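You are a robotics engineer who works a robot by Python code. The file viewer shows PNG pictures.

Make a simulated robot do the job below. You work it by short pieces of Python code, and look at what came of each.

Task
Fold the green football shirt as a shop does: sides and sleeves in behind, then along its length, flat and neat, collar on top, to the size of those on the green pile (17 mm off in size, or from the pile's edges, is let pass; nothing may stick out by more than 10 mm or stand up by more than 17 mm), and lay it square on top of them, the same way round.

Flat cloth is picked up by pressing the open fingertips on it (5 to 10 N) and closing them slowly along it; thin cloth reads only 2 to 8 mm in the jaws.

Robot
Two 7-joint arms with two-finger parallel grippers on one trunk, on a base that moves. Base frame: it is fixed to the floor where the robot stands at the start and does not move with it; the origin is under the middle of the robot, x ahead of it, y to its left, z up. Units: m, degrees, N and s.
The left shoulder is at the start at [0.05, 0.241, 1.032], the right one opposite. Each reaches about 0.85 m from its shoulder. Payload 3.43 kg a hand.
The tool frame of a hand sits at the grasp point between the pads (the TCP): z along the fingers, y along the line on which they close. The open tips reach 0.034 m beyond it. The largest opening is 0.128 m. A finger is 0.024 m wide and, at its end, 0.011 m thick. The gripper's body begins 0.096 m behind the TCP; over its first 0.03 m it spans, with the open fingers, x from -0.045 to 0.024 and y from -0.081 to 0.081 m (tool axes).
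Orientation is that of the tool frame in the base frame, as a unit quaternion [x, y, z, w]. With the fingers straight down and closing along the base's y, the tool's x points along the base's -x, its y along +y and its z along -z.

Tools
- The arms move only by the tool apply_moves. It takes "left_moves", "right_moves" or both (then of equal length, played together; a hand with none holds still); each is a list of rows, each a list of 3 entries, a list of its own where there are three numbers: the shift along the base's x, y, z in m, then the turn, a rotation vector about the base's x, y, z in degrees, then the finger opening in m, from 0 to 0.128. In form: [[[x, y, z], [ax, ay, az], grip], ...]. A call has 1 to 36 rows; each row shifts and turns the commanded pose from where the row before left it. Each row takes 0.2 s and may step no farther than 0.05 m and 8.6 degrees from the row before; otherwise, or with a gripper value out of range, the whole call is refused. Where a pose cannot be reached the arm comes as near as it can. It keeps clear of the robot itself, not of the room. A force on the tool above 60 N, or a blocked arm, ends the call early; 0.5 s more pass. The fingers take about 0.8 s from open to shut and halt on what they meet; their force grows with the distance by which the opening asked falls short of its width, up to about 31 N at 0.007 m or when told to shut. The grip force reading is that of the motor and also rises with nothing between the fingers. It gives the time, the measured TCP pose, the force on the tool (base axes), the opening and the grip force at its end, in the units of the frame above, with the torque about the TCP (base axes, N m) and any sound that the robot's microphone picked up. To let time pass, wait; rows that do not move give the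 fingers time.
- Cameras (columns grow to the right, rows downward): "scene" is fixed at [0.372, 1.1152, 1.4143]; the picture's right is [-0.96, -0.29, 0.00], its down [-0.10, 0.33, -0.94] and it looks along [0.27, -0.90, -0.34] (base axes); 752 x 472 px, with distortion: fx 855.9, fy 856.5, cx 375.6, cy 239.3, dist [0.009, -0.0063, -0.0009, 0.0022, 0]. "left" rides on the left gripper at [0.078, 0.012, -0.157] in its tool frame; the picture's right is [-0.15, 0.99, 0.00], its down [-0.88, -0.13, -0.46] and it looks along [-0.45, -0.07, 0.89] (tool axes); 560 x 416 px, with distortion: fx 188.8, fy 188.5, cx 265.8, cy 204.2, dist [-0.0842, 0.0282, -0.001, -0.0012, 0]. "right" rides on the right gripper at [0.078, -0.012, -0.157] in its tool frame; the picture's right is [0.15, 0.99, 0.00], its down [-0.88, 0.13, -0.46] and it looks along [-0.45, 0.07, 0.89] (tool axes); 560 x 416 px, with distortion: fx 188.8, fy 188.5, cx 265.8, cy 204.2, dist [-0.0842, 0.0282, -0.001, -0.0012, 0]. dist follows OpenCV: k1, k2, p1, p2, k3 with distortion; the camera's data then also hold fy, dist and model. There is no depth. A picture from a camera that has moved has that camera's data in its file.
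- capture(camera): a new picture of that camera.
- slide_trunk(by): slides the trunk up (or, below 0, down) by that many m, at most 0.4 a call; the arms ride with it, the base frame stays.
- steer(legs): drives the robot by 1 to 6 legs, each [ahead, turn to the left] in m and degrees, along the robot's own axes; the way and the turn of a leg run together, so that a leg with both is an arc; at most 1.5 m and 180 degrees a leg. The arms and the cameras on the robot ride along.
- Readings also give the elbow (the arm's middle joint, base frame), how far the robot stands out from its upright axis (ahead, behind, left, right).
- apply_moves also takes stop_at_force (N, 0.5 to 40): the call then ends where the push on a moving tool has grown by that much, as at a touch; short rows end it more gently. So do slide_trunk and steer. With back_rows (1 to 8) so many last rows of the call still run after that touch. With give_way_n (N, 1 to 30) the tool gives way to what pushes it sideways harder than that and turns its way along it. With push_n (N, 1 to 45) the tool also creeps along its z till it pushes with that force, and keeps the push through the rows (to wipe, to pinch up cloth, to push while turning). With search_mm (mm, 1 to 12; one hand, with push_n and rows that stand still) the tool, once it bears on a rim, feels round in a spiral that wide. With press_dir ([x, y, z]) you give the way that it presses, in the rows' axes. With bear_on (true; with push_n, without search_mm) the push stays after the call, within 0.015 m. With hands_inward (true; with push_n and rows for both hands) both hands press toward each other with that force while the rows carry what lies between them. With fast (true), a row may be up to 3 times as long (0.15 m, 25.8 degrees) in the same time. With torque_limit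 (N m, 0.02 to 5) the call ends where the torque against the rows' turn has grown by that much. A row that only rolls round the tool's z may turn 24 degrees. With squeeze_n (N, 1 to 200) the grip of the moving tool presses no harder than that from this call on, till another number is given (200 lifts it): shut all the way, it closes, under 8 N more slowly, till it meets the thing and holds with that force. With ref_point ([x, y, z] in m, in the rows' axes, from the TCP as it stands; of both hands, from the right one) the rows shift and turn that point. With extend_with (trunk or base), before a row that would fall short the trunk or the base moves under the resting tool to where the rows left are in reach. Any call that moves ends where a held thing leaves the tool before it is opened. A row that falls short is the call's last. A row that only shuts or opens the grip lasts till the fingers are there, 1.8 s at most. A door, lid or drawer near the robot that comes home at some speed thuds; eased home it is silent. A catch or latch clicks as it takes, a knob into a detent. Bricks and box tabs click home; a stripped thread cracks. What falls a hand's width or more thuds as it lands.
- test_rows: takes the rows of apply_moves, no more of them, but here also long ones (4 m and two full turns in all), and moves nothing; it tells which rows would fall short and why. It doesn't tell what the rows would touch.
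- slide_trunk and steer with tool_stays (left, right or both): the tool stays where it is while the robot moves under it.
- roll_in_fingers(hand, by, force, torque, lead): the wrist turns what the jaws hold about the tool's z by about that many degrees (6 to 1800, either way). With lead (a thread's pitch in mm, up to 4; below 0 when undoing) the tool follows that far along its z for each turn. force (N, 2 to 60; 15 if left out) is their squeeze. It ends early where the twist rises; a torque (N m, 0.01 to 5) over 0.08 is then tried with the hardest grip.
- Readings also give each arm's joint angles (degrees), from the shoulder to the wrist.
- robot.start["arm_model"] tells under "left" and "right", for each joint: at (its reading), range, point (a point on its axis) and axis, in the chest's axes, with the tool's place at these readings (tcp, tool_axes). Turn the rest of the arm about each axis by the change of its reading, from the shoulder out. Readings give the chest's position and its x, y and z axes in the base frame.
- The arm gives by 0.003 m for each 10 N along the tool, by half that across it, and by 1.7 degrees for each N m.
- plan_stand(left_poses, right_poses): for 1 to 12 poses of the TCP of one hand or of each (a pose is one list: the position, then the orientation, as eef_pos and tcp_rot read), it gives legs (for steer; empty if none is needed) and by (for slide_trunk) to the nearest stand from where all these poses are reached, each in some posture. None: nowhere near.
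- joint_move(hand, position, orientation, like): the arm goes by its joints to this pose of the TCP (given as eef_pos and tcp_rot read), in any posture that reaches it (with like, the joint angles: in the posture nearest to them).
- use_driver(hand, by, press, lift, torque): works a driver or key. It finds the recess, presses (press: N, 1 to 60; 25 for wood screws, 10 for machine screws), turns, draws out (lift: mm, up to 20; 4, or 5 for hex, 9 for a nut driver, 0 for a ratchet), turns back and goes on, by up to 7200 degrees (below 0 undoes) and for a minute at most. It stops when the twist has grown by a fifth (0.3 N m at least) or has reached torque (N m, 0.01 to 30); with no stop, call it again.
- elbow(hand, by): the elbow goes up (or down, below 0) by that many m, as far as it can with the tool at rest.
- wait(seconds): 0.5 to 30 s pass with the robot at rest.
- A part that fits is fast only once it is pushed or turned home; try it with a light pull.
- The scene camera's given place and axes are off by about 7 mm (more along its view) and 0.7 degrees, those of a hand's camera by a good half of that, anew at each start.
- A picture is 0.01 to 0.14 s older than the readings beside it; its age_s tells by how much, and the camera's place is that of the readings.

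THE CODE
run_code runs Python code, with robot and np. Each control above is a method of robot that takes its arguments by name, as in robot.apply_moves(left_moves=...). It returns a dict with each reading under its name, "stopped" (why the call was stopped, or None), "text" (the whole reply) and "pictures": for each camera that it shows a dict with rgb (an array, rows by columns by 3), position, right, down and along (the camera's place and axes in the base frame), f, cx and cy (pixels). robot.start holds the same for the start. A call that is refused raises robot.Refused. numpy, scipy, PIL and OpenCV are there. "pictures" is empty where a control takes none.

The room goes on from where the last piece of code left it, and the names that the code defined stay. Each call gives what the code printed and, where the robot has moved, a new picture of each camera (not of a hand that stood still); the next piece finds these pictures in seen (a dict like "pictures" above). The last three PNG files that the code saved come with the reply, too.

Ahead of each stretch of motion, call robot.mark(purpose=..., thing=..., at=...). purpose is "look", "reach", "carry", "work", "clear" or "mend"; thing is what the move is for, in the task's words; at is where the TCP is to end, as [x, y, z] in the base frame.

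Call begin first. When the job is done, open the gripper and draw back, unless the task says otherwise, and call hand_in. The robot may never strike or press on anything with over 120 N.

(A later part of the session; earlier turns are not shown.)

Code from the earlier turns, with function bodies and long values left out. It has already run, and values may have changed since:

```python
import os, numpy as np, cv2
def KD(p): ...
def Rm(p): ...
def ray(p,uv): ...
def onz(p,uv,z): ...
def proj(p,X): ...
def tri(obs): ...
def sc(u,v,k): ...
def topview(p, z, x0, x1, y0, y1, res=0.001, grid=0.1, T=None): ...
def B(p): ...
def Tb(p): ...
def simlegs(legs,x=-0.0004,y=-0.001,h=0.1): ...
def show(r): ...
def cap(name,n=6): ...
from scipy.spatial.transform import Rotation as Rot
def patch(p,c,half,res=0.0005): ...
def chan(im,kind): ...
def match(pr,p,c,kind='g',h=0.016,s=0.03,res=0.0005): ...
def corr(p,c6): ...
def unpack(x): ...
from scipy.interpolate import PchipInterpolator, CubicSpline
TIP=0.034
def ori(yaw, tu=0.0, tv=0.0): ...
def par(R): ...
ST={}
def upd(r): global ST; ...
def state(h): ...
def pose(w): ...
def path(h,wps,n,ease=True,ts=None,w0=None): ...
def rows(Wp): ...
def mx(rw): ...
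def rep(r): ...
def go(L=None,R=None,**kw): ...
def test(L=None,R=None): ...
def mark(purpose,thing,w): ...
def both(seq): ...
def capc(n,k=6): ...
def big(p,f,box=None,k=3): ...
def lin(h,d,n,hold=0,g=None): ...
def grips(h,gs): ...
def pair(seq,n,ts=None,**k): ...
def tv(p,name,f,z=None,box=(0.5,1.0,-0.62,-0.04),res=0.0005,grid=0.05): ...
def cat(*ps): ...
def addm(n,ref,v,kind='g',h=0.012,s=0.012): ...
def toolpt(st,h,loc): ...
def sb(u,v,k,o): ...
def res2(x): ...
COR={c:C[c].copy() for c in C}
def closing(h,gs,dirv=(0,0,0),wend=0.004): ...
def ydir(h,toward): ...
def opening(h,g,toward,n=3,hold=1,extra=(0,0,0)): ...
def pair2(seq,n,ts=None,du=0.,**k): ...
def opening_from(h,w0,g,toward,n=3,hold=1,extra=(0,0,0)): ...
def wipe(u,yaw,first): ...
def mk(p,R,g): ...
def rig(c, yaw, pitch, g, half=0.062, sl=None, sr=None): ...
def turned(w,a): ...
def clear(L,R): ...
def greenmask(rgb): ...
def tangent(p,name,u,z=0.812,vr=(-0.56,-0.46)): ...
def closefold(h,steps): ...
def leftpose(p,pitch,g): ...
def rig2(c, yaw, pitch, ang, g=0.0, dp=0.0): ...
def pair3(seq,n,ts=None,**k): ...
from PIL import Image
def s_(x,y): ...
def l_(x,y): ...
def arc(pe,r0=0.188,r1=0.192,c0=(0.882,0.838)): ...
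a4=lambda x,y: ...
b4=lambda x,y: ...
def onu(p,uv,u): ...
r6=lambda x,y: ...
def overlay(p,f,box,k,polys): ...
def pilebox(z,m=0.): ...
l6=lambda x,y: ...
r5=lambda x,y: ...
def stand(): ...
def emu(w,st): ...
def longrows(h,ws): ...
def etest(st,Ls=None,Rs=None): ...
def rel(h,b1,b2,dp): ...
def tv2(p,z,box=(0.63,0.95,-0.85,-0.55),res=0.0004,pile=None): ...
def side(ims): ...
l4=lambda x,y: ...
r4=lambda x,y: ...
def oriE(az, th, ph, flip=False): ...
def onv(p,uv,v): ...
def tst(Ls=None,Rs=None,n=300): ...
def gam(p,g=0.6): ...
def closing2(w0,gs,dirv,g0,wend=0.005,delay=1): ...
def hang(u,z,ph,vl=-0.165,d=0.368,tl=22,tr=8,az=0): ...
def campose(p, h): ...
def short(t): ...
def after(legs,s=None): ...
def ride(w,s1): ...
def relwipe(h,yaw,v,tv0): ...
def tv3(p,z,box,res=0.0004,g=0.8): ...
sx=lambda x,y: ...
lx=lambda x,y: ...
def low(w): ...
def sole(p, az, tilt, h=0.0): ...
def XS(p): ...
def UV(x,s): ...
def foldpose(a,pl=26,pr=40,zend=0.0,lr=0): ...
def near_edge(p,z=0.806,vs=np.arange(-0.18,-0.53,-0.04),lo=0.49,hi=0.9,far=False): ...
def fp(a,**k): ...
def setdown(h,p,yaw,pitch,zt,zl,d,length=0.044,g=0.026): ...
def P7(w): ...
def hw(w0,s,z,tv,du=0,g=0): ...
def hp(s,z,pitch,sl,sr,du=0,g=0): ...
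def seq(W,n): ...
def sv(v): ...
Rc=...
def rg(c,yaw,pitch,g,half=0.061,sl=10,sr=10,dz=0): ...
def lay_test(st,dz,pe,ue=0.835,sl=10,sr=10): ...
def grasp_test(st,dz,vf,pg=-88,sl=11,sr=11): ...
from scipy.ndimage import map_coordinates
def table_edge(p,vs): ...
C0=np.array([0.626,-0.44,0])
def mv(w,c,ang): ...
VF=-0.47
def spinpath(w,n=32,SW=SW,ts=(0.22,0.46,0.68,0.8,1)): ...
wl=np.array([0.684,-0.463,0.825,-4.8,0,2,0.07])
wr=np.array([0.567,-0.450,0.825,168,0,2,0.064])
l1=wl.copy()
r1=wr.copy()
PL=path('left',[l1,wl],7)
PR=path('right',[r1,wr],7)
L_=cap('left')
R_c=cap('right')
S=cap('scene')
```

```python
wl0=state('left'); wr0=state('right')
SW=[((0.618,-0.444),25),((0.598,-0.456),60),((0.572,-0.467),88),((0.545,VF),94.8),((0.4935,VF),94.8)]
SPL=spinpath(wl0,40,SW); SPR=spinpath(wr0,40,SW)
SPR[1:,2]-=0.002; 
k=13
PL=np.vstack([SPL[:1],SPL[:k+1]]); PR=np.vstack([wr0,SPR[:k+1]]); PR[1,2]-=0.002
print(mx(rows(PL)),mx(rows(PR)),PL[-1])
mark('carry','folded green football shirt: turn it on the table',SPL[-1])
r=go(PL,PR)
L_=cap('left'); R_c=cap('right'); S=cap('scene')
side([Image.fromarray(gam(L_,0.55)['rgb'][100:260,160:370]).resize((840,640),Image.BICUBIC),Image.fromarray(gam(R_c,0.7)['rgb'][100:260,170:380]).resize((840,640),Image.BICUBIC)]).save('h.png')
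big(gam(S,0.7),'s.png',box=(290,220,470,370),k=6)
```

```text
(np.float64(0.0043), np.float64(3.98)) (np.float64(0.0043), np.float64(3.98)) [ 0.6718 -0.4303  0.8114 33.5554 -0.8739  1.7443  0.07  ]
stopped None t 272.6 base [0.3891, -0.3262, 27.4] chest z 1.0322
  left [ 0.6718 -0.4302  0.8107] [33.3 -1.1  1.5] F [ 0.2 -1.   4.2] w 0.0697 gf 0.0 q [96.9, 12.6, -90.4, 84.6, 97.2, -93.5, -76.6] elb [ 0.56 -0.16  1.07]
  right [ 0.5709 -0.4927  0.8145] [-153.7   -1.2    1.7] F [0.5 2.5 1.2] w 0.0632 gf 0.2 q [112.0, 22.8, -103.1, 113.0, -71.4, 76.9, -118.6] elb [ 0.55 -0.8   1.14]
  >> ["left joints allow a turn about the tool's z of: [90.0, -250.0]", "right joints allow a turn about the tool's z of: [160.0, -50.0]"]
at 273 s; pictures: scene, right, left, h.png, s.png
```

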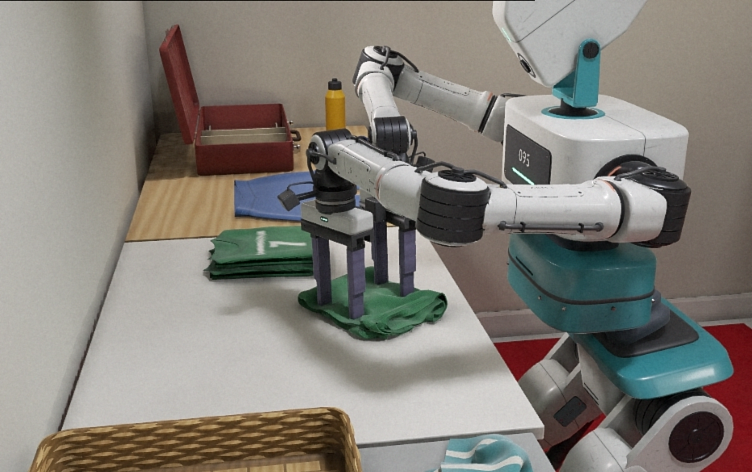

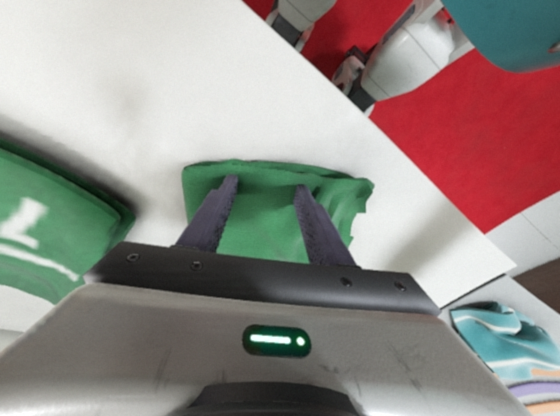

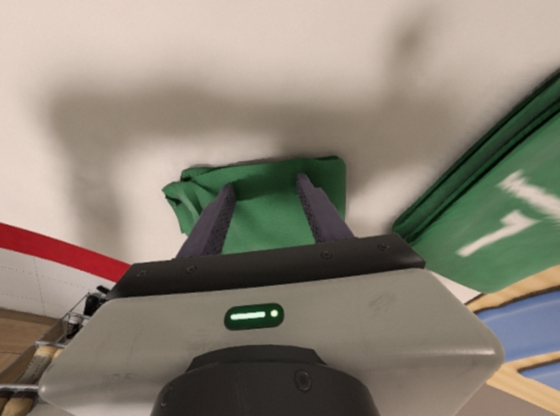

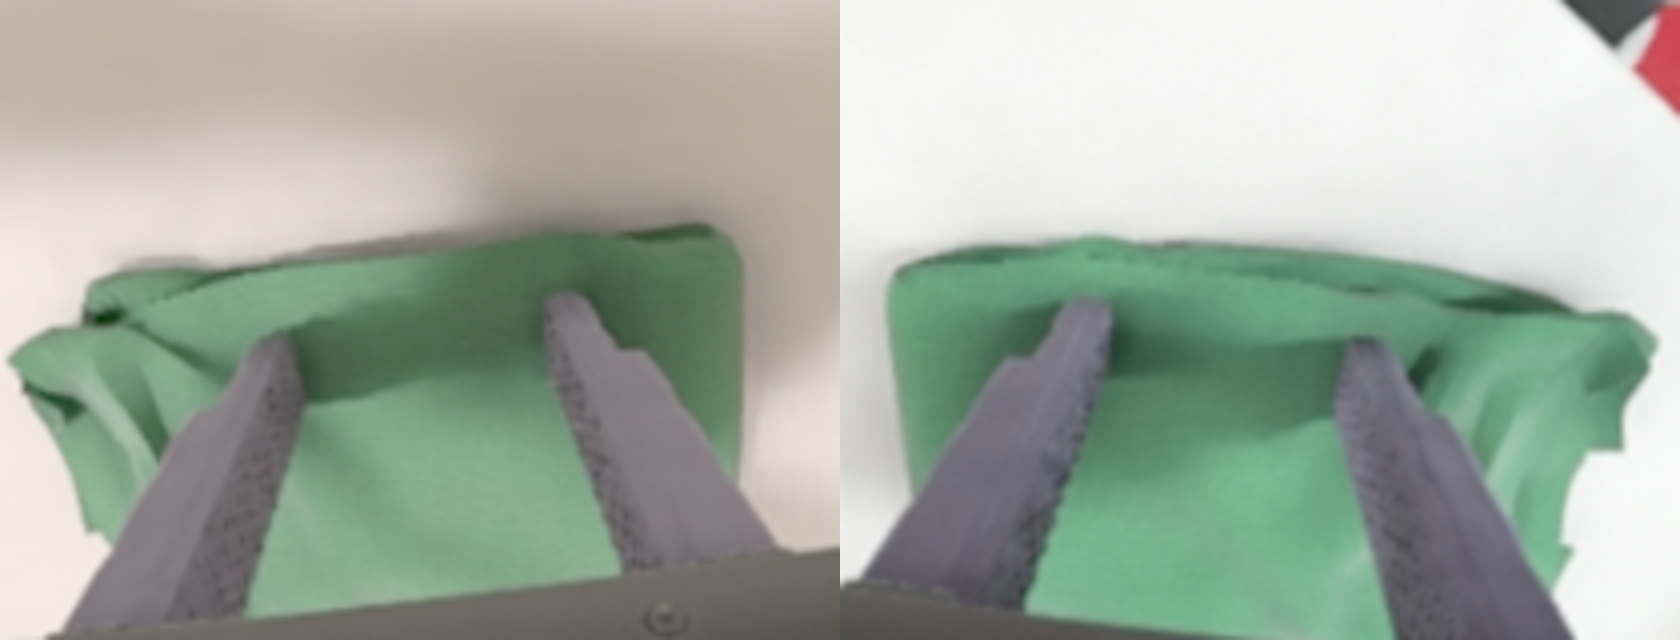

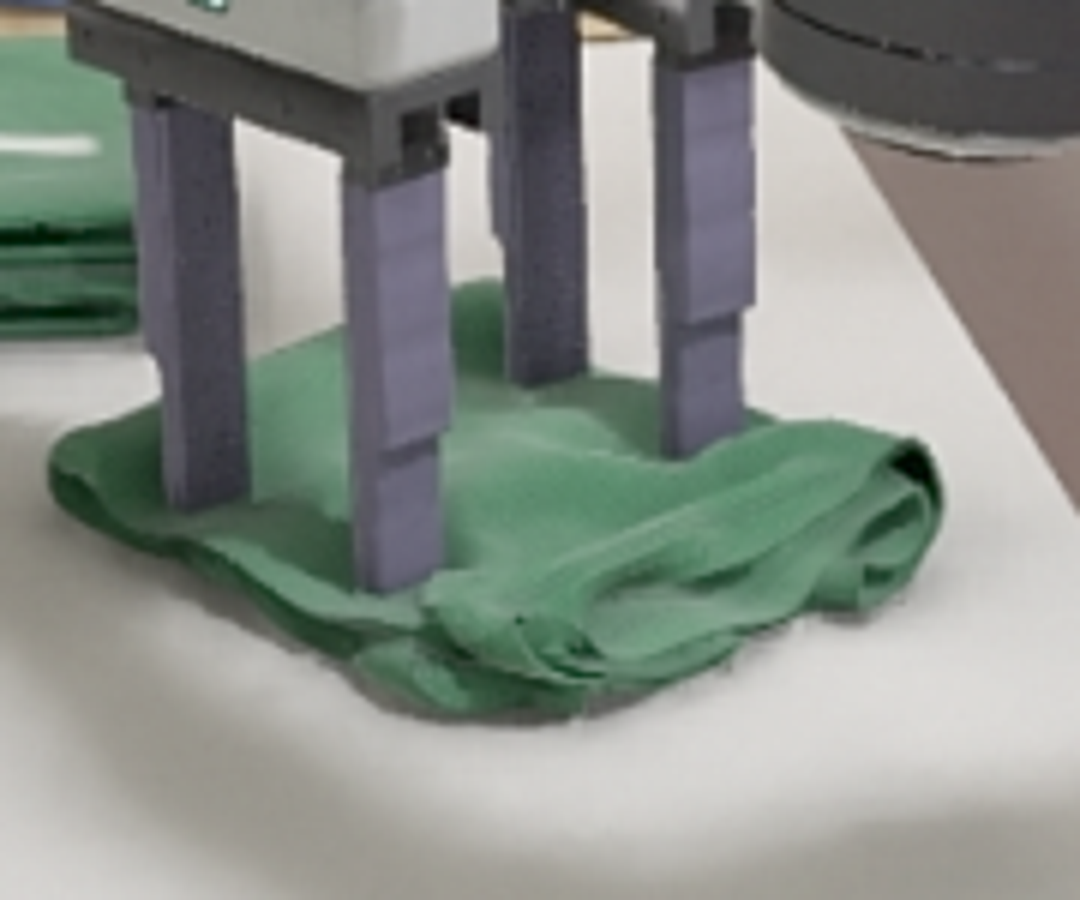

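```python
PL=SPL[k:]; PR=SPR[k:]
t=robot.test_rows(left_moves=rows(PL),right_moves=rows(PR))['text']; print(t[:300],PL[-1],PR[-1])
if t.startswith('every'):
    mark('carry','folded green football shirt: turn it and slide it to the table edge',PL[-1])
    r=go(PL,PR)
    L_=cap('left'); R_c=cap('right'); S=cap('scene')
    side([Image.fromarray(gam(L_,0.55)['rgb'][100:260,160:370]).resize((840,640),Image.BICUBIC),Image.fromarray(gam(R_c,0.7)['rgb'][100:260,170:380]).resize((840,640),Image.BICUBIC)]).save('h.png')
    big(gam(S,0.7),'s.png',box=(350,220,530,370),k=6)
```

```text
every row is in reach [ 0.5119 -0.4101  0.8114 90.1199 -1.9371  0.2318  0.07  ] [  0.5089  -0.5286   0.8146 262.5982  -1.9735  -0.3366   0.064 ]
stopped None t 278.4 base [0.3892, -0.3263, 27.3] chest z 1.0326
  left [ 0.5131 -0.41    0.8105] [89.7 -1.9 -0.2] F [ 0.6 -0.7  3.5] w 0.0699 gf 0.1 q [100.7, 22.8, -90.3, 121.9, 102.3, -87.7, 6.6] elb [ 0.54 -0.11  1.09]
  right [ 0.5093 -0.5284  0.8144] [-97.2  -2.   -0.1] F [0.6 1.8 1.8] w 0.0632 gf 0.2 q [95.0, 29.0, -83.8, 127.0, -79.2, 93.9, -162.1] elb [ 0.55 -0.83  1.06]
  >> ["left joints allow a turn about the tool's z of: [180.0, -170.0]", "right joints allow a turn about the tool's z of: [160.0, -10.0]"]
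at 280 s; pictures: scene, right, left, h.png, s.png
```

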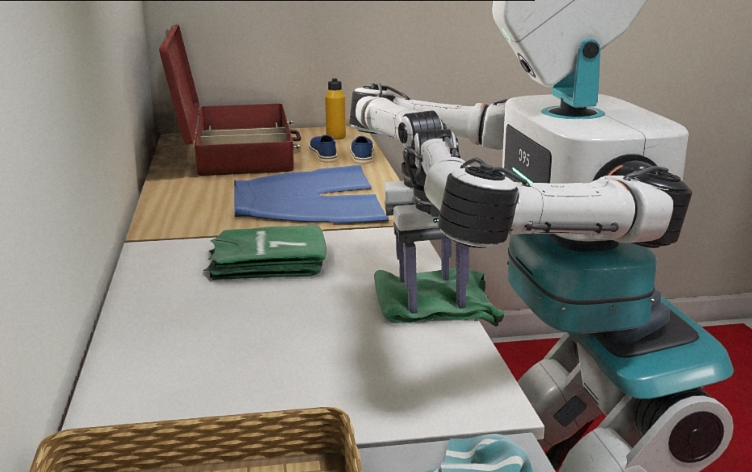

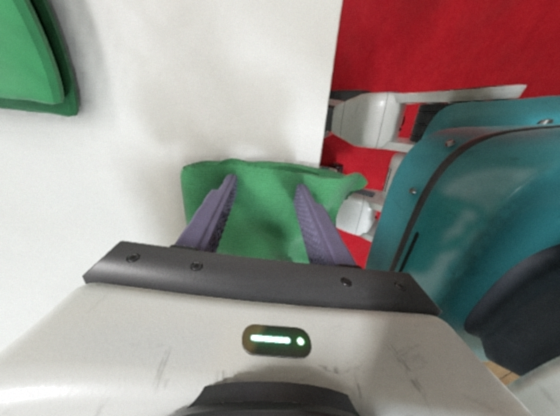

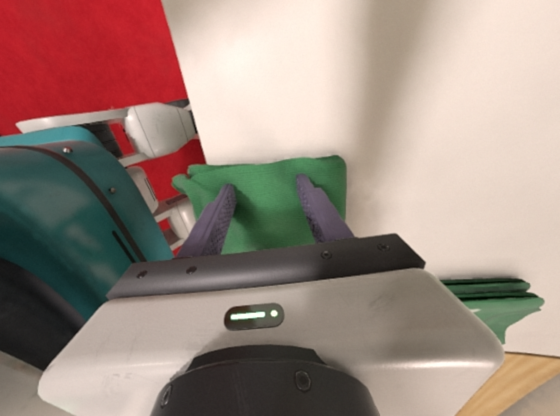

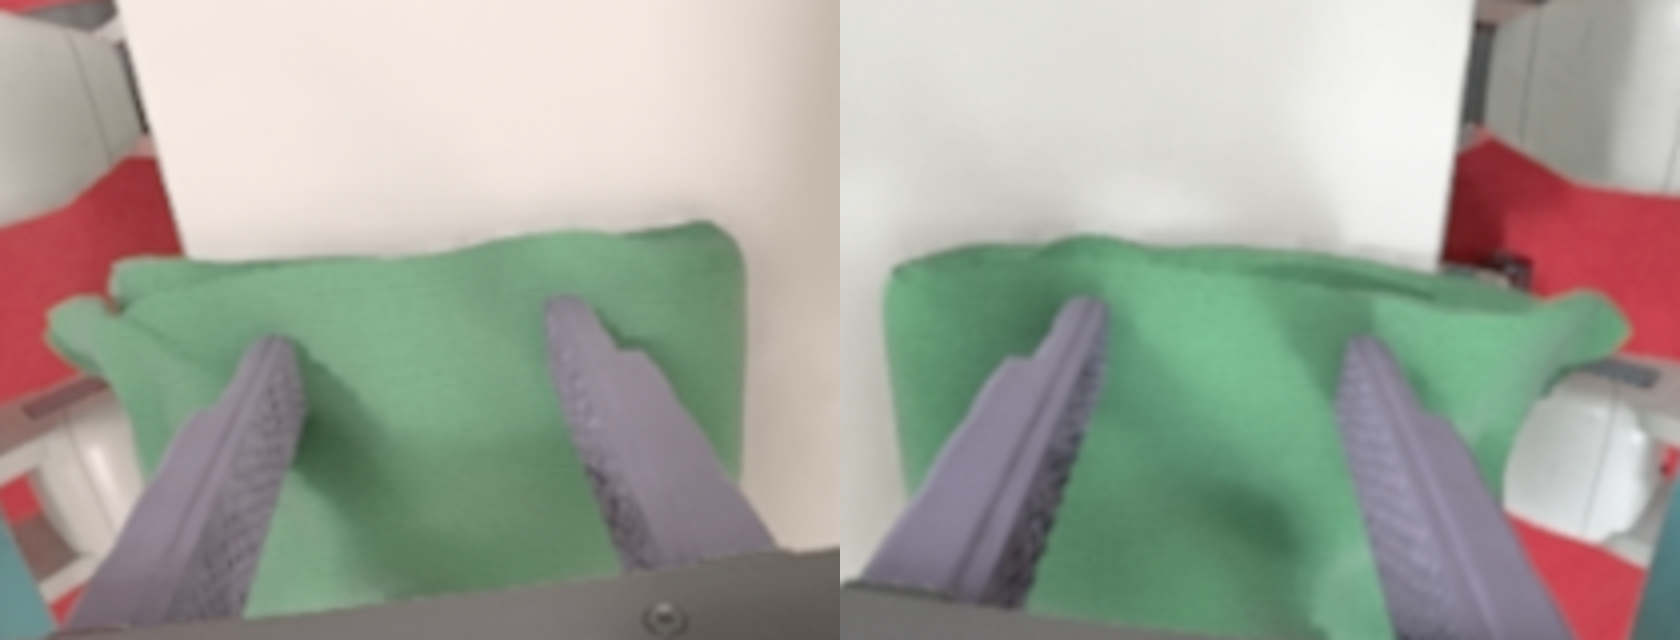

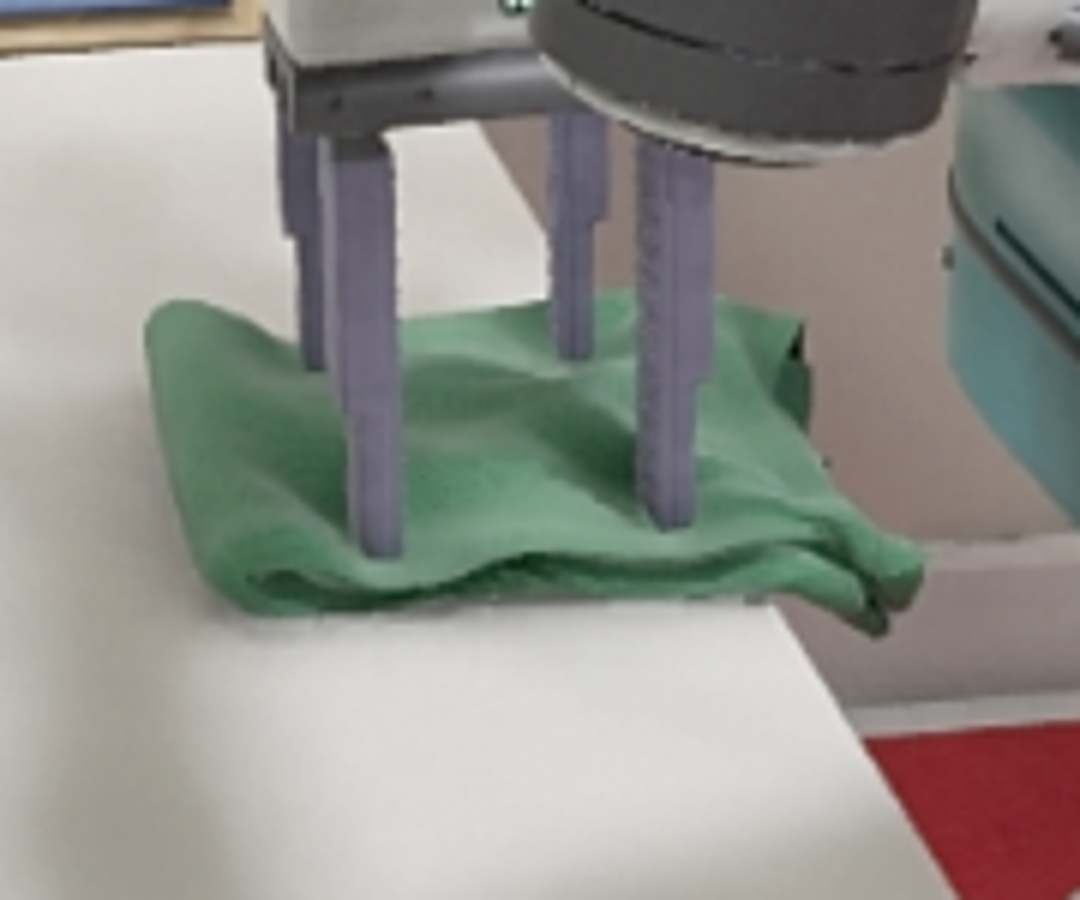

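```python
w=state('left').copy(); w[2]+=0.12
mark('clear','folded green football shirt',w)
r=robot.slide_trunk(by=0.12); upd(r); rep(r)
L_=cap('left'); R_c=cap('right'); S=cap('scene')
Lc,Rc,Sc=corr(L_,COR['left']),corr(R_c,COR['right']),corr(S,COR['scene'])
box=(0.36,0.64,-0.60,-0.34)
side([tv3(Lc,0.81,box,res=0.0004,g=0.7),tv3(Rc,0.81,box,res=0.0004,g=0.7)]).save('t.png')
big(gam(S,0.7),'s.png',box=(350,220,530,370),k=6)
print(r['text'])
```

```text
stopped None t 281.8 base [0.3892, -0.3262, 27.4] chest z 1.1527
  left [ 0.5116 -0.4095  0.9285] [89.9 -2.3 -0.1] F [-1.  -1.   0.6] w 0.0699 gf 0.1 q [100.0, 22.8, -90.1, 122.0, 102.1, -87.9, 6.8] elb [ 0.54 -0.11  1.2 ]
  right [ 0.5088 -0.5281  0.9334] [-97.2  -2.1  -0.1] F [ 0.2 -1.4  0.9] w 0.0632 gf 0.1 q [95.1, 28.9, -84.1, 127.1, -79.3, 93.7, -162.0] elb [ 0.55 -0.83  1.18]
time: 281.8
left_eef_pos: [0.6387, -0.151, 0.9625]
left_tcp_rot: [0.536, 0.844, -0.017, -0.01]
left_wrist_force: [-0.5, -1.3, 0.6]
left_torque: [0.0, -0.07, 0.07]
left_gripper_width: 0.0699
left_finger_force: 0.1
left_joint angles: [100.0, 22.8, -90.1, 122.0, 102.1, -87.9, 6.8]
left_elbow: [0.534, 0.132, 1.204]
right_eef_pos: [0.6868, -0.2594, 0.9674]
right_tcp_rot: [0.809, -0.587, -0.008, 0.017]
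right_wrist_force: [0.8, -1.2, 0.9]
right_torque: [0.17, 0.29, 0.07]
right_gripper_width: 0.0632
right_finger_force: 0.1
right_joint angles: [95.1, 28.9, -84.1, 127.1, -79.3, 93.7, -162.0]
right_elbow: [0.854, -0.509, 1.18]
trunk travel left (down, up): [-0.324, 0.078]
robot x, y, heading: [0.3892, -0.3262, 27.4]
stands out: [0.4, 0.28, 0.4, 0.43]
chest position: [0.3899, -0.3278, 1.1527]
chest axes: [[0.889, 0.4579, -0.0001], [-0.4579, 0.889, 0.0], [0.0001, 0.0001, 1.0]]
at 282 s; pictures: scene, right, left, t.png, s.png
```

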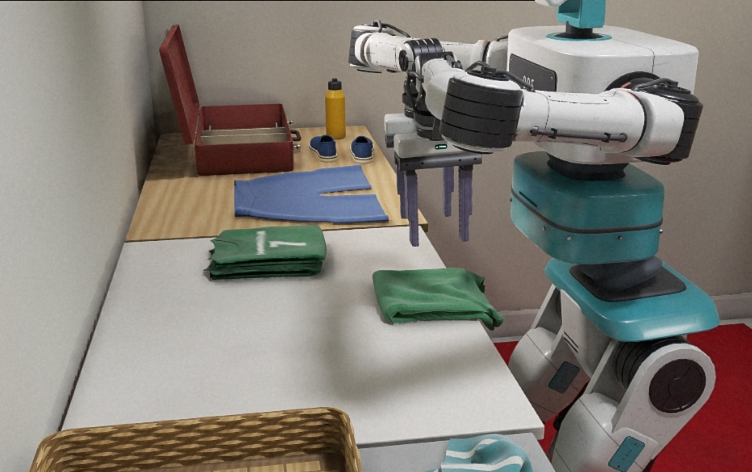

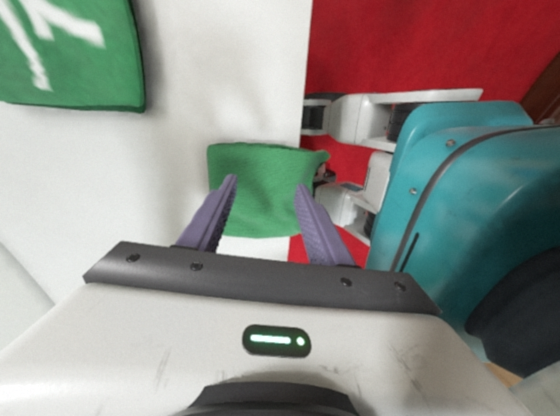

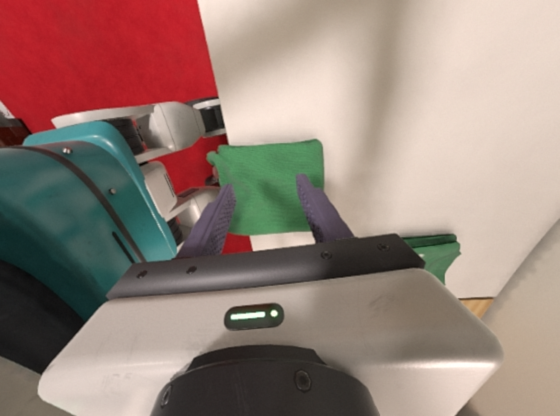

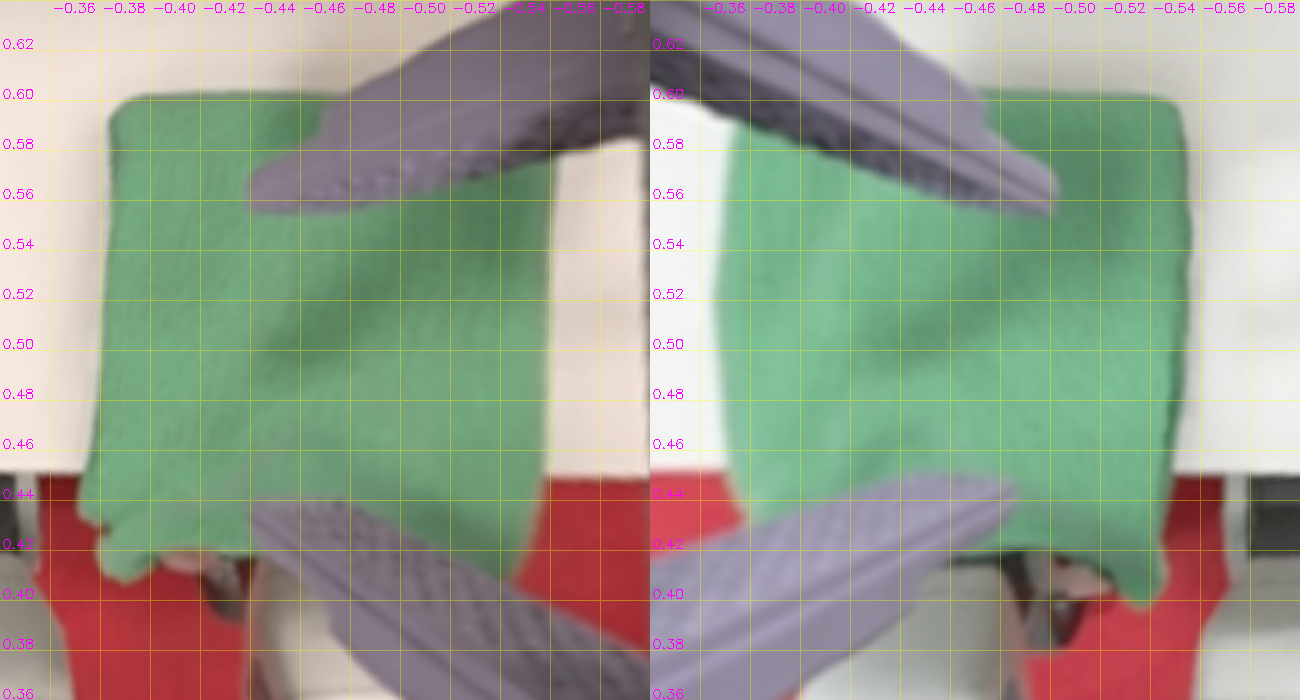

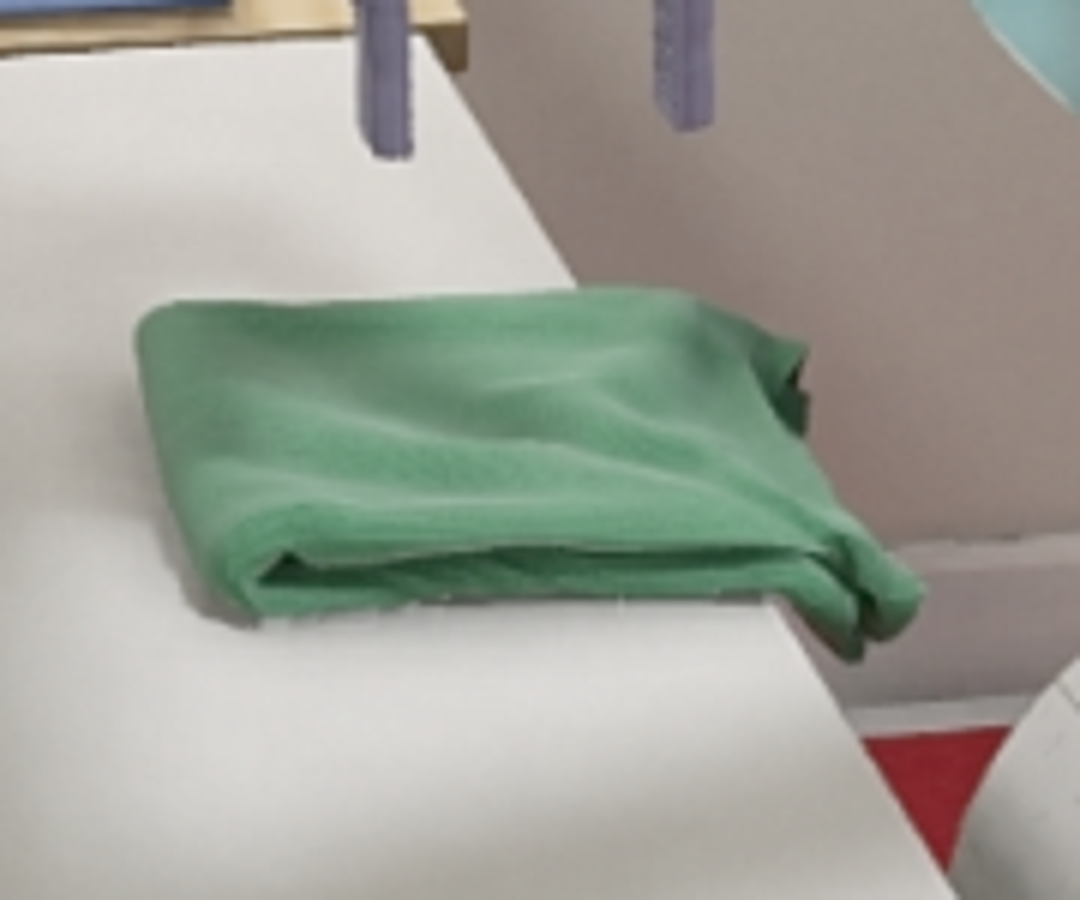

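```python
from scipy.optimize import least_squares
AM=robot.start['arm_model']
def fk(h,q):
    m=AM[h]; R=np.eye(3); t=np.zeros(3); pts=[]
    for i in range(7):
        p=np.array(m['point'][i]); a=np.array(m['axis'][i]); a=a/np.linalg.norm(a)
        pts.append(R@p+t)
        Ri=Rot.from_rotvec(a*np.radians(q[i]-m['at'][i])).as_matrix()
        t=R@(p-Ri@p)+t; R=R@Ri
    return R@np.array(m['tcp'])+t, R@np.array(m['tool_axes']).T, np.array(pts)
def tochest(w,st,zc):
    Rz=Rot.from_euler('z',-st[2],degrees=True); R_=ori(*w[3:6])
    return Rz.apply(np.array(w[:3])-R_.apply([0,0,TIP])-[st[0],st[1],zc]),(Rz*R_).as_matrix()
def fromchest(p,st,zc): return Rot.from_euler('z',st[2],degrees=True).apply(p)+[st[0],st[1],zc]
for h in ('left','right'):
    p,R_,pts=fk(h,ST[h+'_joint angles']); a,b=tochest(state(h),stand(),1.1527); print(np.round(p-a,4),np.round(np.degrees(Rot.from_matrix(R_@b.T).magnitude()),2),np.round(fromchest(pts[3],stand(),1.1527),3),AM[h]['range'])
def ik(h,w,st,zc,q0,wt=0.002):
    a,b=tochest(w,st,zc); rg_=np.array(AM[h]['range']); q0=np.clip(q0,rg_[:,0]+3.1,rg_[:,1]-3.1)
    def f(q):
        p,R_,_=fk(h,q); return np.r_[(p-a)*100,Rot.from_matrix(R_@b.T).as_rotvec()*30,(q-q0)*wt]
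    s=least_squares(f,q0,bounds=(rg_[:,0]+3,rg_[:,1]-3)); return s.x,np.linalg.norm(s.fun[:6])
def rgo(c,yaw,pitch,g,half=0.061,sl=6,sr=6,dz=0):
    a,b=rig(np.array(c,float)-[0,0,dz],yaw,pitch,g,half=half,sl=sl,sr=sr)
    b=mk(b[:3],ori(*b[3:6])*Rot.from_euler('z',180,degrees=True),g)
    if b[3]>90: b[3]-=360
    return a,b
for u in (-0.02,-0.06,-0.1,-0.14):
  for pg in (-100,-115,-125):
    a,b=rgo((0.446,-0.465,0.79),90,pg,0.08,sl=8,sr=8)
    q,e=ik('left',a,(u,-0.47,2),1.153,np.array([10,25,-25,80,-20,-70,0.]))
    q2,e2=ik('right',b,(u,-0.47,2),1.153,np.array([10,25,-25,80,-20,-70,0.]))
    print(u,pg,np.round(q),round(e,2),np.round(q2),round(e2,2),np.round(fromchest(fk('left',q)[2][3],(u,-0.47,2),1.153),2))
```

```text
[-0.0003  0.0025  0.    ] 0.11 [ 0.539 -0.106  1.204] [[-66.0, 170.0], [-23.0, 147.0], [-147.0, 147.0], [2.0, 144.0], [-164.0, 164.0], [-115.0, 115.0], [-172.0, 172.0]]
[0.0003 0.0025 0.0001] 0.2 [ 0.556 -0.822  1.18 ] [[-66.0, 170.0], [-23.0, 147.0], [-147.0, 147.0], [2.0, 144.0], [-164.0, 164.0], [-115.0, 115.0], [-172.0, 172.0]]
-0.02 -100 [ 12.  25. -77.  89. -93. -68.  27.] 0.0 [ 10.  25. -76.  91. -93. -70.  25.] 0.0 [ 0.08 -0.11  0.87]
-0.02 -115 [  19.   17.  -87.   68. -103.  -84.   41.] 0.0 [  17.   18.  -85.   69. -102.  -85.   39.] 0.0 [ 0.12 -0.15  0.87]
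-0.02 -125 [  22.    9.  -92.   48. -104.  -95.   50.] 0.0 [  21.   11.  -90.   51. -104.  -97.   47.] 0.0 [ 0.14 -0.19  0.87]
-0.06 -100 [ 16.  23. -76.  85. -91. -65.  29.] 0.0 [ 14.  24. -74.  86. -90. -67.  27.] 0.0 [ 0.06 -0.12  0.87]
-0.06 -115 [  23.   15.  -87.   62. -100.  -81.   44.] 0.0 [  21.   16.  -84.   64. -100.  -83.   42.] 0.0 [ 0.1  -0.16  0.87]
-0.06 -125 [  26.    5.  -93.   39. -101.  -94.   55.] 0.0 [  24.    7.  -90.   42. -101.  -95.   53.] 0.0 [ 0.12 -0.22  0.87]
-0.1 -100 [ 20.  20. -75.  79. -89. -62.  31.] 0.0 [ 18.  22. -73.  81. -88. -64.  30.] 0.0 [ 0.05 -0.13  0.88]
-0.1 -115 [ 27.  11. -87.  54. -98. -80.  49.] 0.0 [ 25.  14. -85.  57. -97. -81.  46.] 0.0 [ 0.08 -0.18  0.88]
-0.1 -125 [ 29.  -3. -95.  22. -97. -93.  65.] 0.01 [ 28.   1. -92.  30. -97. -94.  60.] 0.0 [ 0.09 -0.26  0.88]
-0.14 -100 [ 25.  18. -75.  72. -87. -59.  35.] 0.0 [ 23.  20. -73.  75. -87. -61.  33.] 0.0 [ 0.03 -0.15  0.88]
-0.14 -115 [ 31.   7. -88.  44. -95. -78.  55.] 0.0 [ 30.  10. -86.  48. -95. -79.  52.] 0.0 [ 0.06 -0.21  0.89]
-0.14 -125 [ 32. -10. -96.   8. -94. -89.  73.] 1.16 [ 32.  -9. -95.   8. -92. -91.  72.] 0.6 [ 0.06 -0.3   0.9 ]
at 282 s; pictures: none, as the robot has not moved
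```

```python
legs=[[-0.30,0]]; s1=after(legs); print(s1)
mark('reach','open end of the folded green football shirt',ride(state('left'),s1))
r=robot.steer(legs=legs); upd(r); rep(r); print(stand())
zc=ST['chest position'][2]
a,b=rgo((0.372,-0.465,0.755),90,-112,0.09,sl=9,sr=9,half=0.066)
qL,e=ik('left',a,stand(),zc,np.array([16,23,-76,85,-91,-65,29.])); qR,e2=ik('right',b,stand(),zc,np.array([16,23,-76,85,-91,-65,29.])); print(np.round(qL),e,np.round(qR),e2)
def jpath(h,q0,q1,n=10):
    for t in np.linspace(0,1,n+1):
        p,R_,pts=fk(h,np.array(q0)*(1-t)+np.array(q1)*t)
        print(round(t,1),'tip',np.round(fromchest(p+R_[:,2]*TIP,stand(),zc),2),'wrist',np.round(fromchest(pts[5],stand(),zc),2),'elb',np.round(fromchest(pts[3],stand(),zc),2))
jpath('right',ST['right_joint angles'],qR); jpath('left',ST['left_joint angles'],qL)
```

```text
[-0.0873 -0.4722  2.1   ]
stopped None t 284.1 base [0.1238, -0.4616, 27.4] chest z 1.1527
  left [ 0.2127 -0.4205  0.9294] [89.9 -2.3 -0.1] F [ 0.  -0.7  0.2] w 0.0699 gf 0.1 q [100.1, 22.6, -90.0, 121.8, 102.1, -88.0, 6.8] elb [ 0.24 -0.12  1.2 ]
  right [ 0.2094 -0.5383  0.9341] [-97.2  -2.1  -0.1] F [-0.2 -1.  -0.3] w 0.0632 gf 0.0 q [95.1, 28.9, -84.0, 127.1, -79.2, 93.7, -162.1] elb [ 0.26 -0.84  1.18]
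[-0.0853 -0.4702  2.1   ]
[  15.   16.  -84.   63. -106.  -81.   45.] 0.0008937976268703063 [  13.   17.  -82.   64. -105.  -84.   43.] 0.0008128308412096004
0.0 tip [ 0.21 -0.53  0.93] wrist [ 0.22 -0.53  1.2 ] elb [ 0.26 -0.83  1.18]
0.1 tip [ 0.21 -0.44  0.92] wrist [ 0.25 -0.53  1.17] elb [ 0.26 -0.83  1.14]
0.2 tip [ 0.23 -0.36  0.92] wrist [ 0.28 -0.52  1.12] elb [ 0.26 -0.82  1.1 ]
0.3 tip [ 0.27 -0.3   0.92] wrist [ 0.3  -0.52  1.07] elb [ 0.25 -0.81  1.06]
0.4 tip [ 0.32 -0.27  0.92] wrist [ 0.31 -0.52  1.01] elb [ 0.24 -0.81  1.02]
0.5 tip [ 0.38 -0.26  0.91] wrist [ 0.31 -0.52  0.95] elb [ 0.22 -0.8   0.98]
0.6 tip [ 0.42 -0.29  0.89] wrist [ 0.3  -0.53  0.88] elb [ 0.19 -0.8   0.95]
0.7 tip [ 0.45 -0.33  0.85] wrist [ 0.28 -0.54  0.82] elb [ 0.16 -0.79  0.92]
0.8 tip [ 0.45 -0.39  0.82] wrist [ 0.24 -0.55  0.76] elb [ 0.13 -0.79  0.89]
0.9 tip [ 0.43 -0.46  0.78] wrist [ 0.19 -0.56  0.7 ] elb [ 0.09 -0.78  0.87]
1.0 tip [ 0.37 -0.53  0.76] wrist [ 0.12 -0.57  0.66] elb [ 0.05 -0.78  0.86]
0.0 tip [ 0.21 -0.42  0.93] wrist [ 0.22 -0.42  1.2 ] elb [ 0.24 -0.12  1.2 ]
0.1 tip [ 0.31 -0.44  0.9 ] wrist [ 0.26 -0.42  1.16] elb [ 0.25 -0.12  1.16]
0.2 tip [ 0.39 -0.43  0.87] wrist [ 0.28 -0.42  1.12] elb [ 0.25 -0.12  1.12]
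0.3 tip [ 0.46 -0.41  0.85] wrist [ 0.3  -0.42  1.07] elb [ 0.24 -0.13  1.07]
0.4 tip [ 0.51 -0.38  0.83] wrist [ 0.31 -0.42  1.01] elb [ 0.23 -0.13  1.03]
0.5 tip [ 0.54 -0.35  0.82] wrist [ 0.31 -0.41  0.95] elb [ 0.21 -0.13  0.99]
0.6 tip [ 0.55 -0.32  0.81] wrist [ 0.3  -0.4   0.89] elb [ 0.18 -0.14  0.96]
0.7 tip [ 0.53 -0.31  0.8 ] wrist [ 0.28 -0.39  0.82] elb [ 0.15 -0.14  0.92]
0.8 tip [ 0.5  -0.32  0.79] wrist [ 0.24 -0.38  0.76] elb [ 0.11 -0.15  0.9 ]
0.9 tip [ 0.45 -0.35  0.78] wrist [ 0.19 -0.37  0.7 ] elb [ 0.08 -0.15  0.88]
1.0 tip [ 0.37 -0.4   0.76] wrist [ 0.12 -0.36  0.66] elb [ 0.03 -0.16  0.86]
at 284 s; pictures: scene, right, left
```

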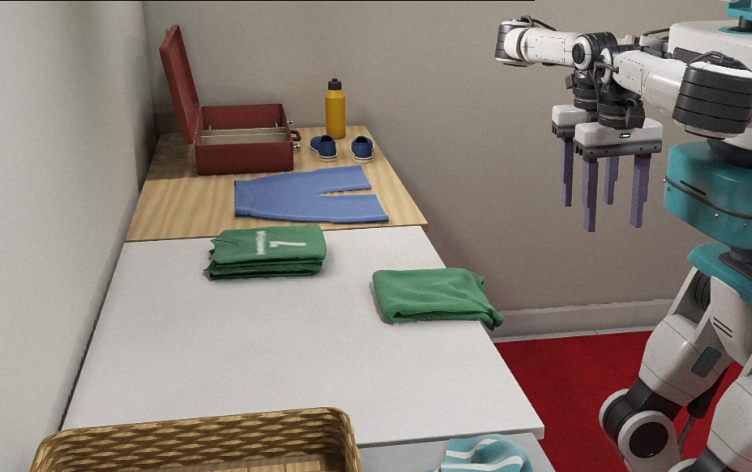

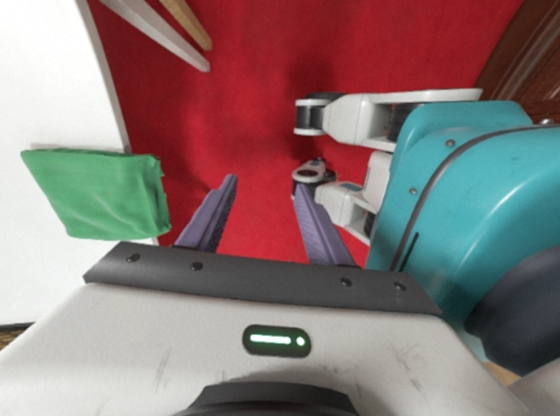

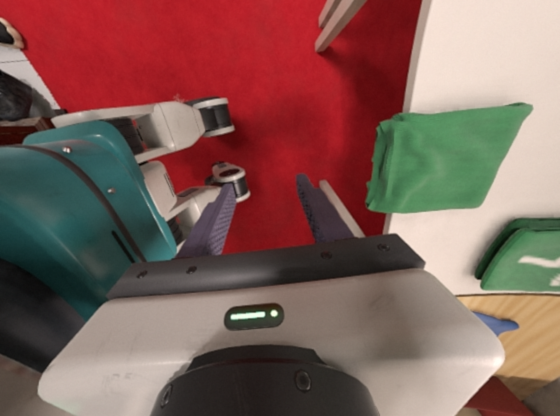

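```python
def wfromq(h,q,g):
    p,R_,pts=fk(h,q); st=stand(); zc=ST['chest position'][2]
    Rt=Rot.from_euler('z',st[2],degrees=True)*Rot.from_matrix(R_)
    return mk(fromchest(p+R_[:,2]*TIP,st,zc),Rt,g)
q0=np.array(ST['right_joint angles']); best=[]
rng=np.random.default_rng(0)
for i in range(400):
    q=np.array([rng.uniform(20,60),rng.uniform(30,70),rng.uniform(-100,-50),rng.uniform(80,125),rng.uniform(-100,-20),rng.uniform(-45,-25),rng.uniform(-50,20)])
    w=wfromq('right',q,0.063)
    if w[2]<0.91 or w[0]>0.47: continue
    Ws=np.array([wfromq('right',q0*(1-t)+q*t,0.063) for t in np.linspace(0,1,9)])
    if Ws[:,2].min()<0.89: continue
    c=clear([state('left')]*8,Ws[1:])
    p0,p1=Ws[0,:3],Ws[-1,:3]; d=(p1-p0)/np.linalg.norm(p1-p0); bul=max(np.linalg.norm(np.cross(x[:3]-p0,d)) for x in Ws)
    rot=np.degrees((ori(*w[3:6]).inv()*ori(*b[3:6])).magnitude())
    best.append((round(c,3),round(bul,2),round(rot),np.round(np.linalg.norm(w[:3]-b[:3]),2),np.round(q),np.round(w[:3],2)))
best.sort(key=lambda x:-x[0])
for x in best[:12]: print(x)
print(); 
for x in sorted([x for x in best if x[0]>0.015],key=lambda x:x[2]/300+x[3])[:8]: print(x)
```

```text
(np.float64(0.001), np.float64(0.19), 104, np.float64(0.51), array([  49.,   52.,  -53.,  117., -100.,  -28.,  -48.]), array([ 0.45, -0.54,  1.26]))
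(np.float64(0.001), np.float64(0.17), 40, np.float64(0.32), array([ 37.,  59., -64., 122., -91., -30.,  15.]), array([ 0.44, -0.54,  1.07]))
(np.float64(0.001), np.float64(0.28), 52, np.float64(0.53), array([ 59.,  31., -57., 124., -23., -42.,  18.]), array([ 0.46, -0.43,  1.27]))
(np.float64(0.001), np.float64(0.2), 50, np.float64(0.23), array([ 42.,  42., -79., 117., -50., -26., -24.]), array([ 0.41, -0.4 ,  0.94]))
(np.float64(0.001), np.float64(0.18), 43, np.float64(0.26), array([ 28.,  53., -70., 123., -94., -35.,   2.]), array([ 0.38, -0.49,  1.01]))
(np.float64(0.001), np.float64(0.19), 92, np.float64(0.41), array([ 39.,  67., -62., 121., -90., -44., -45.]), array([ 0.46, -0.63,  1.15]))
(np.float64(0.001), np.float64(0.15), 67, np.float64(0.21), array([ 52.,  52., -89., 105., -99., -31.,   0.]), array([ 0.47, -0.5 ,  0.94]))
(np.float64(0.001), np.float64(0.2), 48, np.float64(0.49), array([ 57.,  36., -71., 111., -89., -39.,   0.]), array([ 0.45, -0.44,  1.23]))
(np.float64(0.001), np.float64(0.26), 28, np.float64(0.25), array([ 30.,  36., -64., 118., -46., -38., -10.]), array([ 0.46, -0.45,  0.97]))
(np.float64(0.001), np.float64(0.19), 54, np.float64(0.2), array([ 31.,  59., -72., 120., -64., -37., -29.]), array([ 0.45, -0.58,  0.93]))
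(np.float64(0.001), np.float64(0.18), 38, np.float64(0.21), array([ 39.,  58., -84., 120., -79., -45.,   0.]), array([ 0.43, -0.55,  0.96]))
(np.float64(0.001), np.float64(0.23), 44, np.float64(0.25), array([ 24.,  40., -60., 118., -69., -29., -31.]), array([ 0.44, -0.46,  0.99]))
at 284 s; pictures: none, as the robot has not moved
```

```python
L_=cap('left'); R_c=cap('right'); S=cap('scene')
Lc,Rc,Sc=corr(L_,COR['left']),corr(R_c,COR['right']),corr(S,COR['scene'])
side([Image.fromarray(gam(L_,0.6)['rgb'][100:230,345:445]).resize((800,1040),Image.BICUBIC),Image.fromarray(gam(R_c,0.6)['rgb'][130:260,95:195]).resize((800,1040),Image.BICUBIC)]).save('h.png')
for nm,px,v in [('L shoulder tip',(350+850/6,220+660/6),-0.375),('L hem top',(350+922/6,220+590/6),-0.385),('L hem bottom',(350+885/6,220+640/6),-0.39),('L edge',(350+780/6,220+600/6),-0.375),('L top at edge',(350+780/6,220+535/6),-0.385),('R hem top',(350+806/6,220+345/6),-0.54),('R low',(350+808/6,220+432/6),-0.52),('R top',(350+690/6,220+292/6),-0.535)]:
    print(nm,onv(Sc,px,v))
```

```text
L shoulder tip [ 0.43  -0.375  0.78 ]
L hem top [ 0.407 -0.385  0.794]
L hem bottom [ 0.416 -0.39   0.777]
L edge [ 0.451 -0.375  0.799]
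L top at edge [ 0.448 -0.385  0.814]
R hem top [ 0.396 -0.54   0.801]
R low [ 0.401 -0.52   0.782]
R top [ 0.434 -0.535  0.823]
at 284 s; pictures: h.png
```

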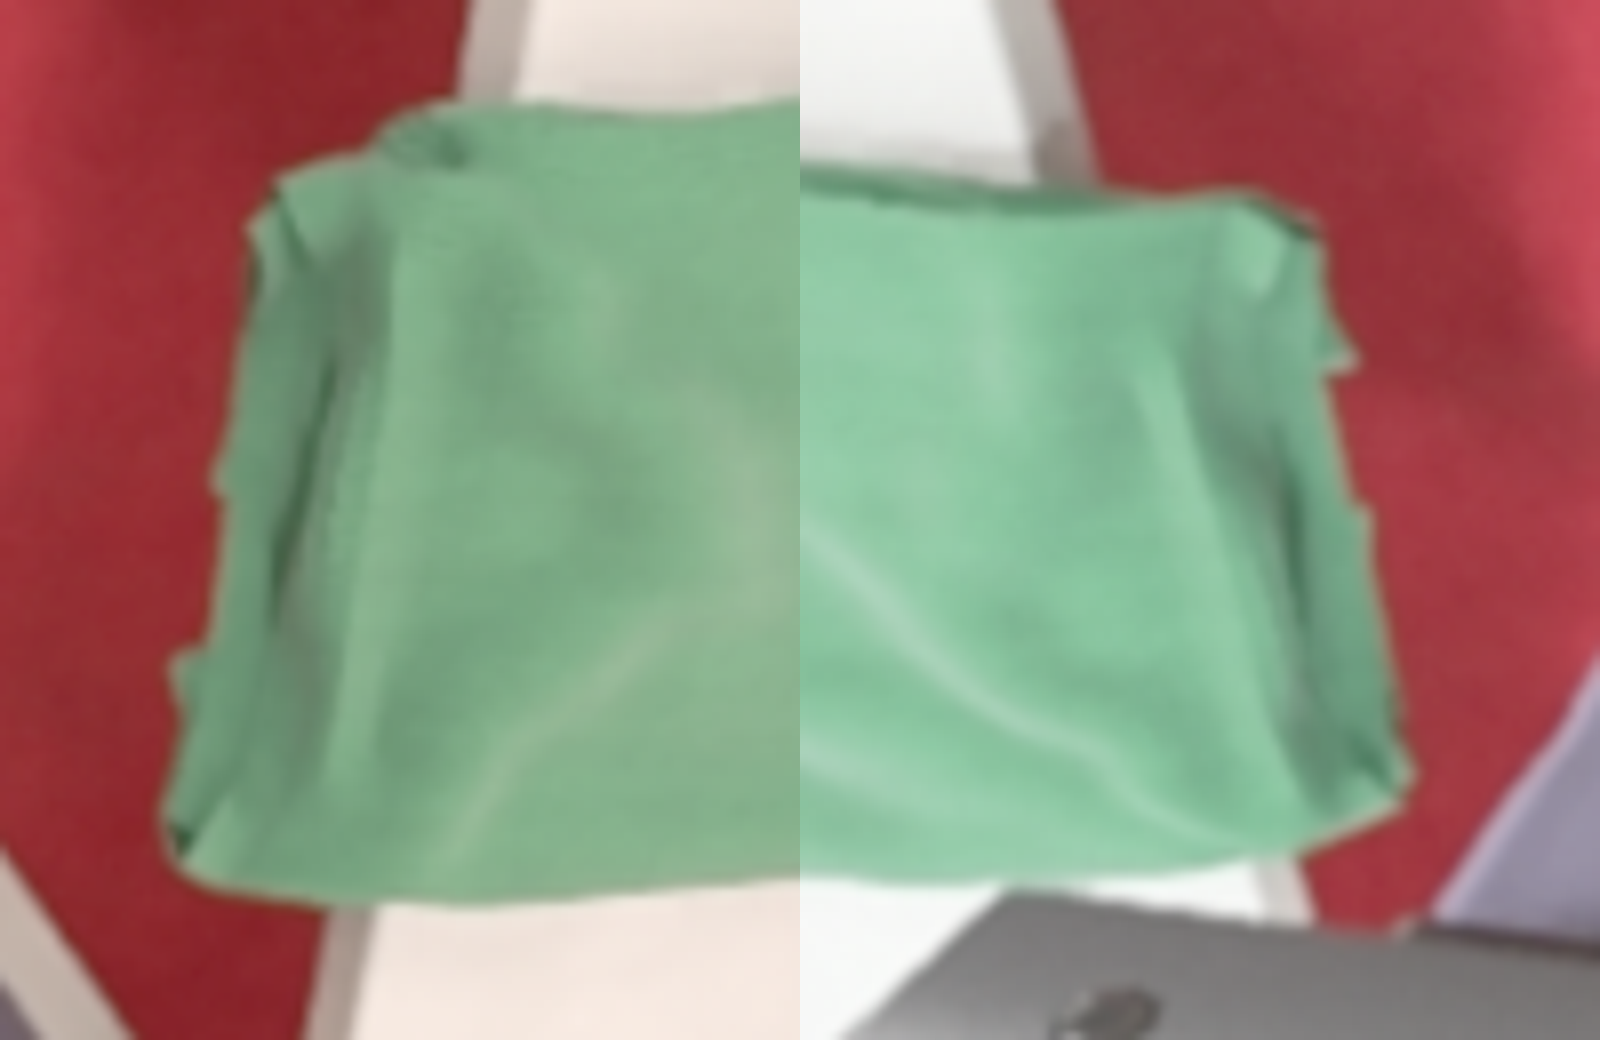

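```python
def lw(u,v,z,pitch,g,sl=7): return rgo((u,v-0.061,z),90,pitch,g,sl=sl)[0]
def rw_(u,v,z,pitch,g,sr=7): return rgo((u,v+0.061,z),90,pitch,g,sr=sr)[1]
W=[lw(0.31,-0.395,0.935,-22,0.07,3),lw(0.375,-0.375,0.895,-52,0.07,7),lw(0.372,-0.375,0.82,-84,0.075,8),lw(0.365,-0.392,0.752,-116,0.085,8)]
PL=path('left',W,24)
print(mx(rows(PL)),np.round(W[-1],3))
t=robot.test_rows(left_moves=rows(PL))['text']; print(t[:400])
if t.startswith('every'):
    mark('reach','open end of the folded green football shirt',PL[-1])
    r=go(PL)
    L_=cap('left'); big(gam(L_,0.6),'h.png',box=(130,60,430,300),k=4)
```

```text
(np.float64(0.0194), np.float64(6.45)) [  0.365  -0.392   0.752  77.23  114.339 -17.879   0.085]
every row is in reach
stopped None t 289.9 base [0.1234, -0.4618, 27.4] chest z 1.1533
  left [ 0.3652 -0.3922  0.7519] [ 76.6 114.  -18.7] F [-2.2 -0.3  1.3] w 0.0829 gf 0.0 q [29.3, 11.4, -115.2, 55.4, -80.6, -101.3, 48.2] elb [ 0.1  -0.18  0.88]
  right [ 0.2091 -0.5383  0.934 ] [-97.2  -2.1  -0.1] F [-0.2  0.3 -1.5] w 0.0632 gf 0.0 q [95.1, 28.9, -84.1, 127.1, -79.3, 93.7, -162.0] elb [ 0.25 -0.83  1.18]
  >> ["left joints allow a turn about the tool's z of: [220.0, -120.0]"]
at 290 s; pictures: scene, left, h.png
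```

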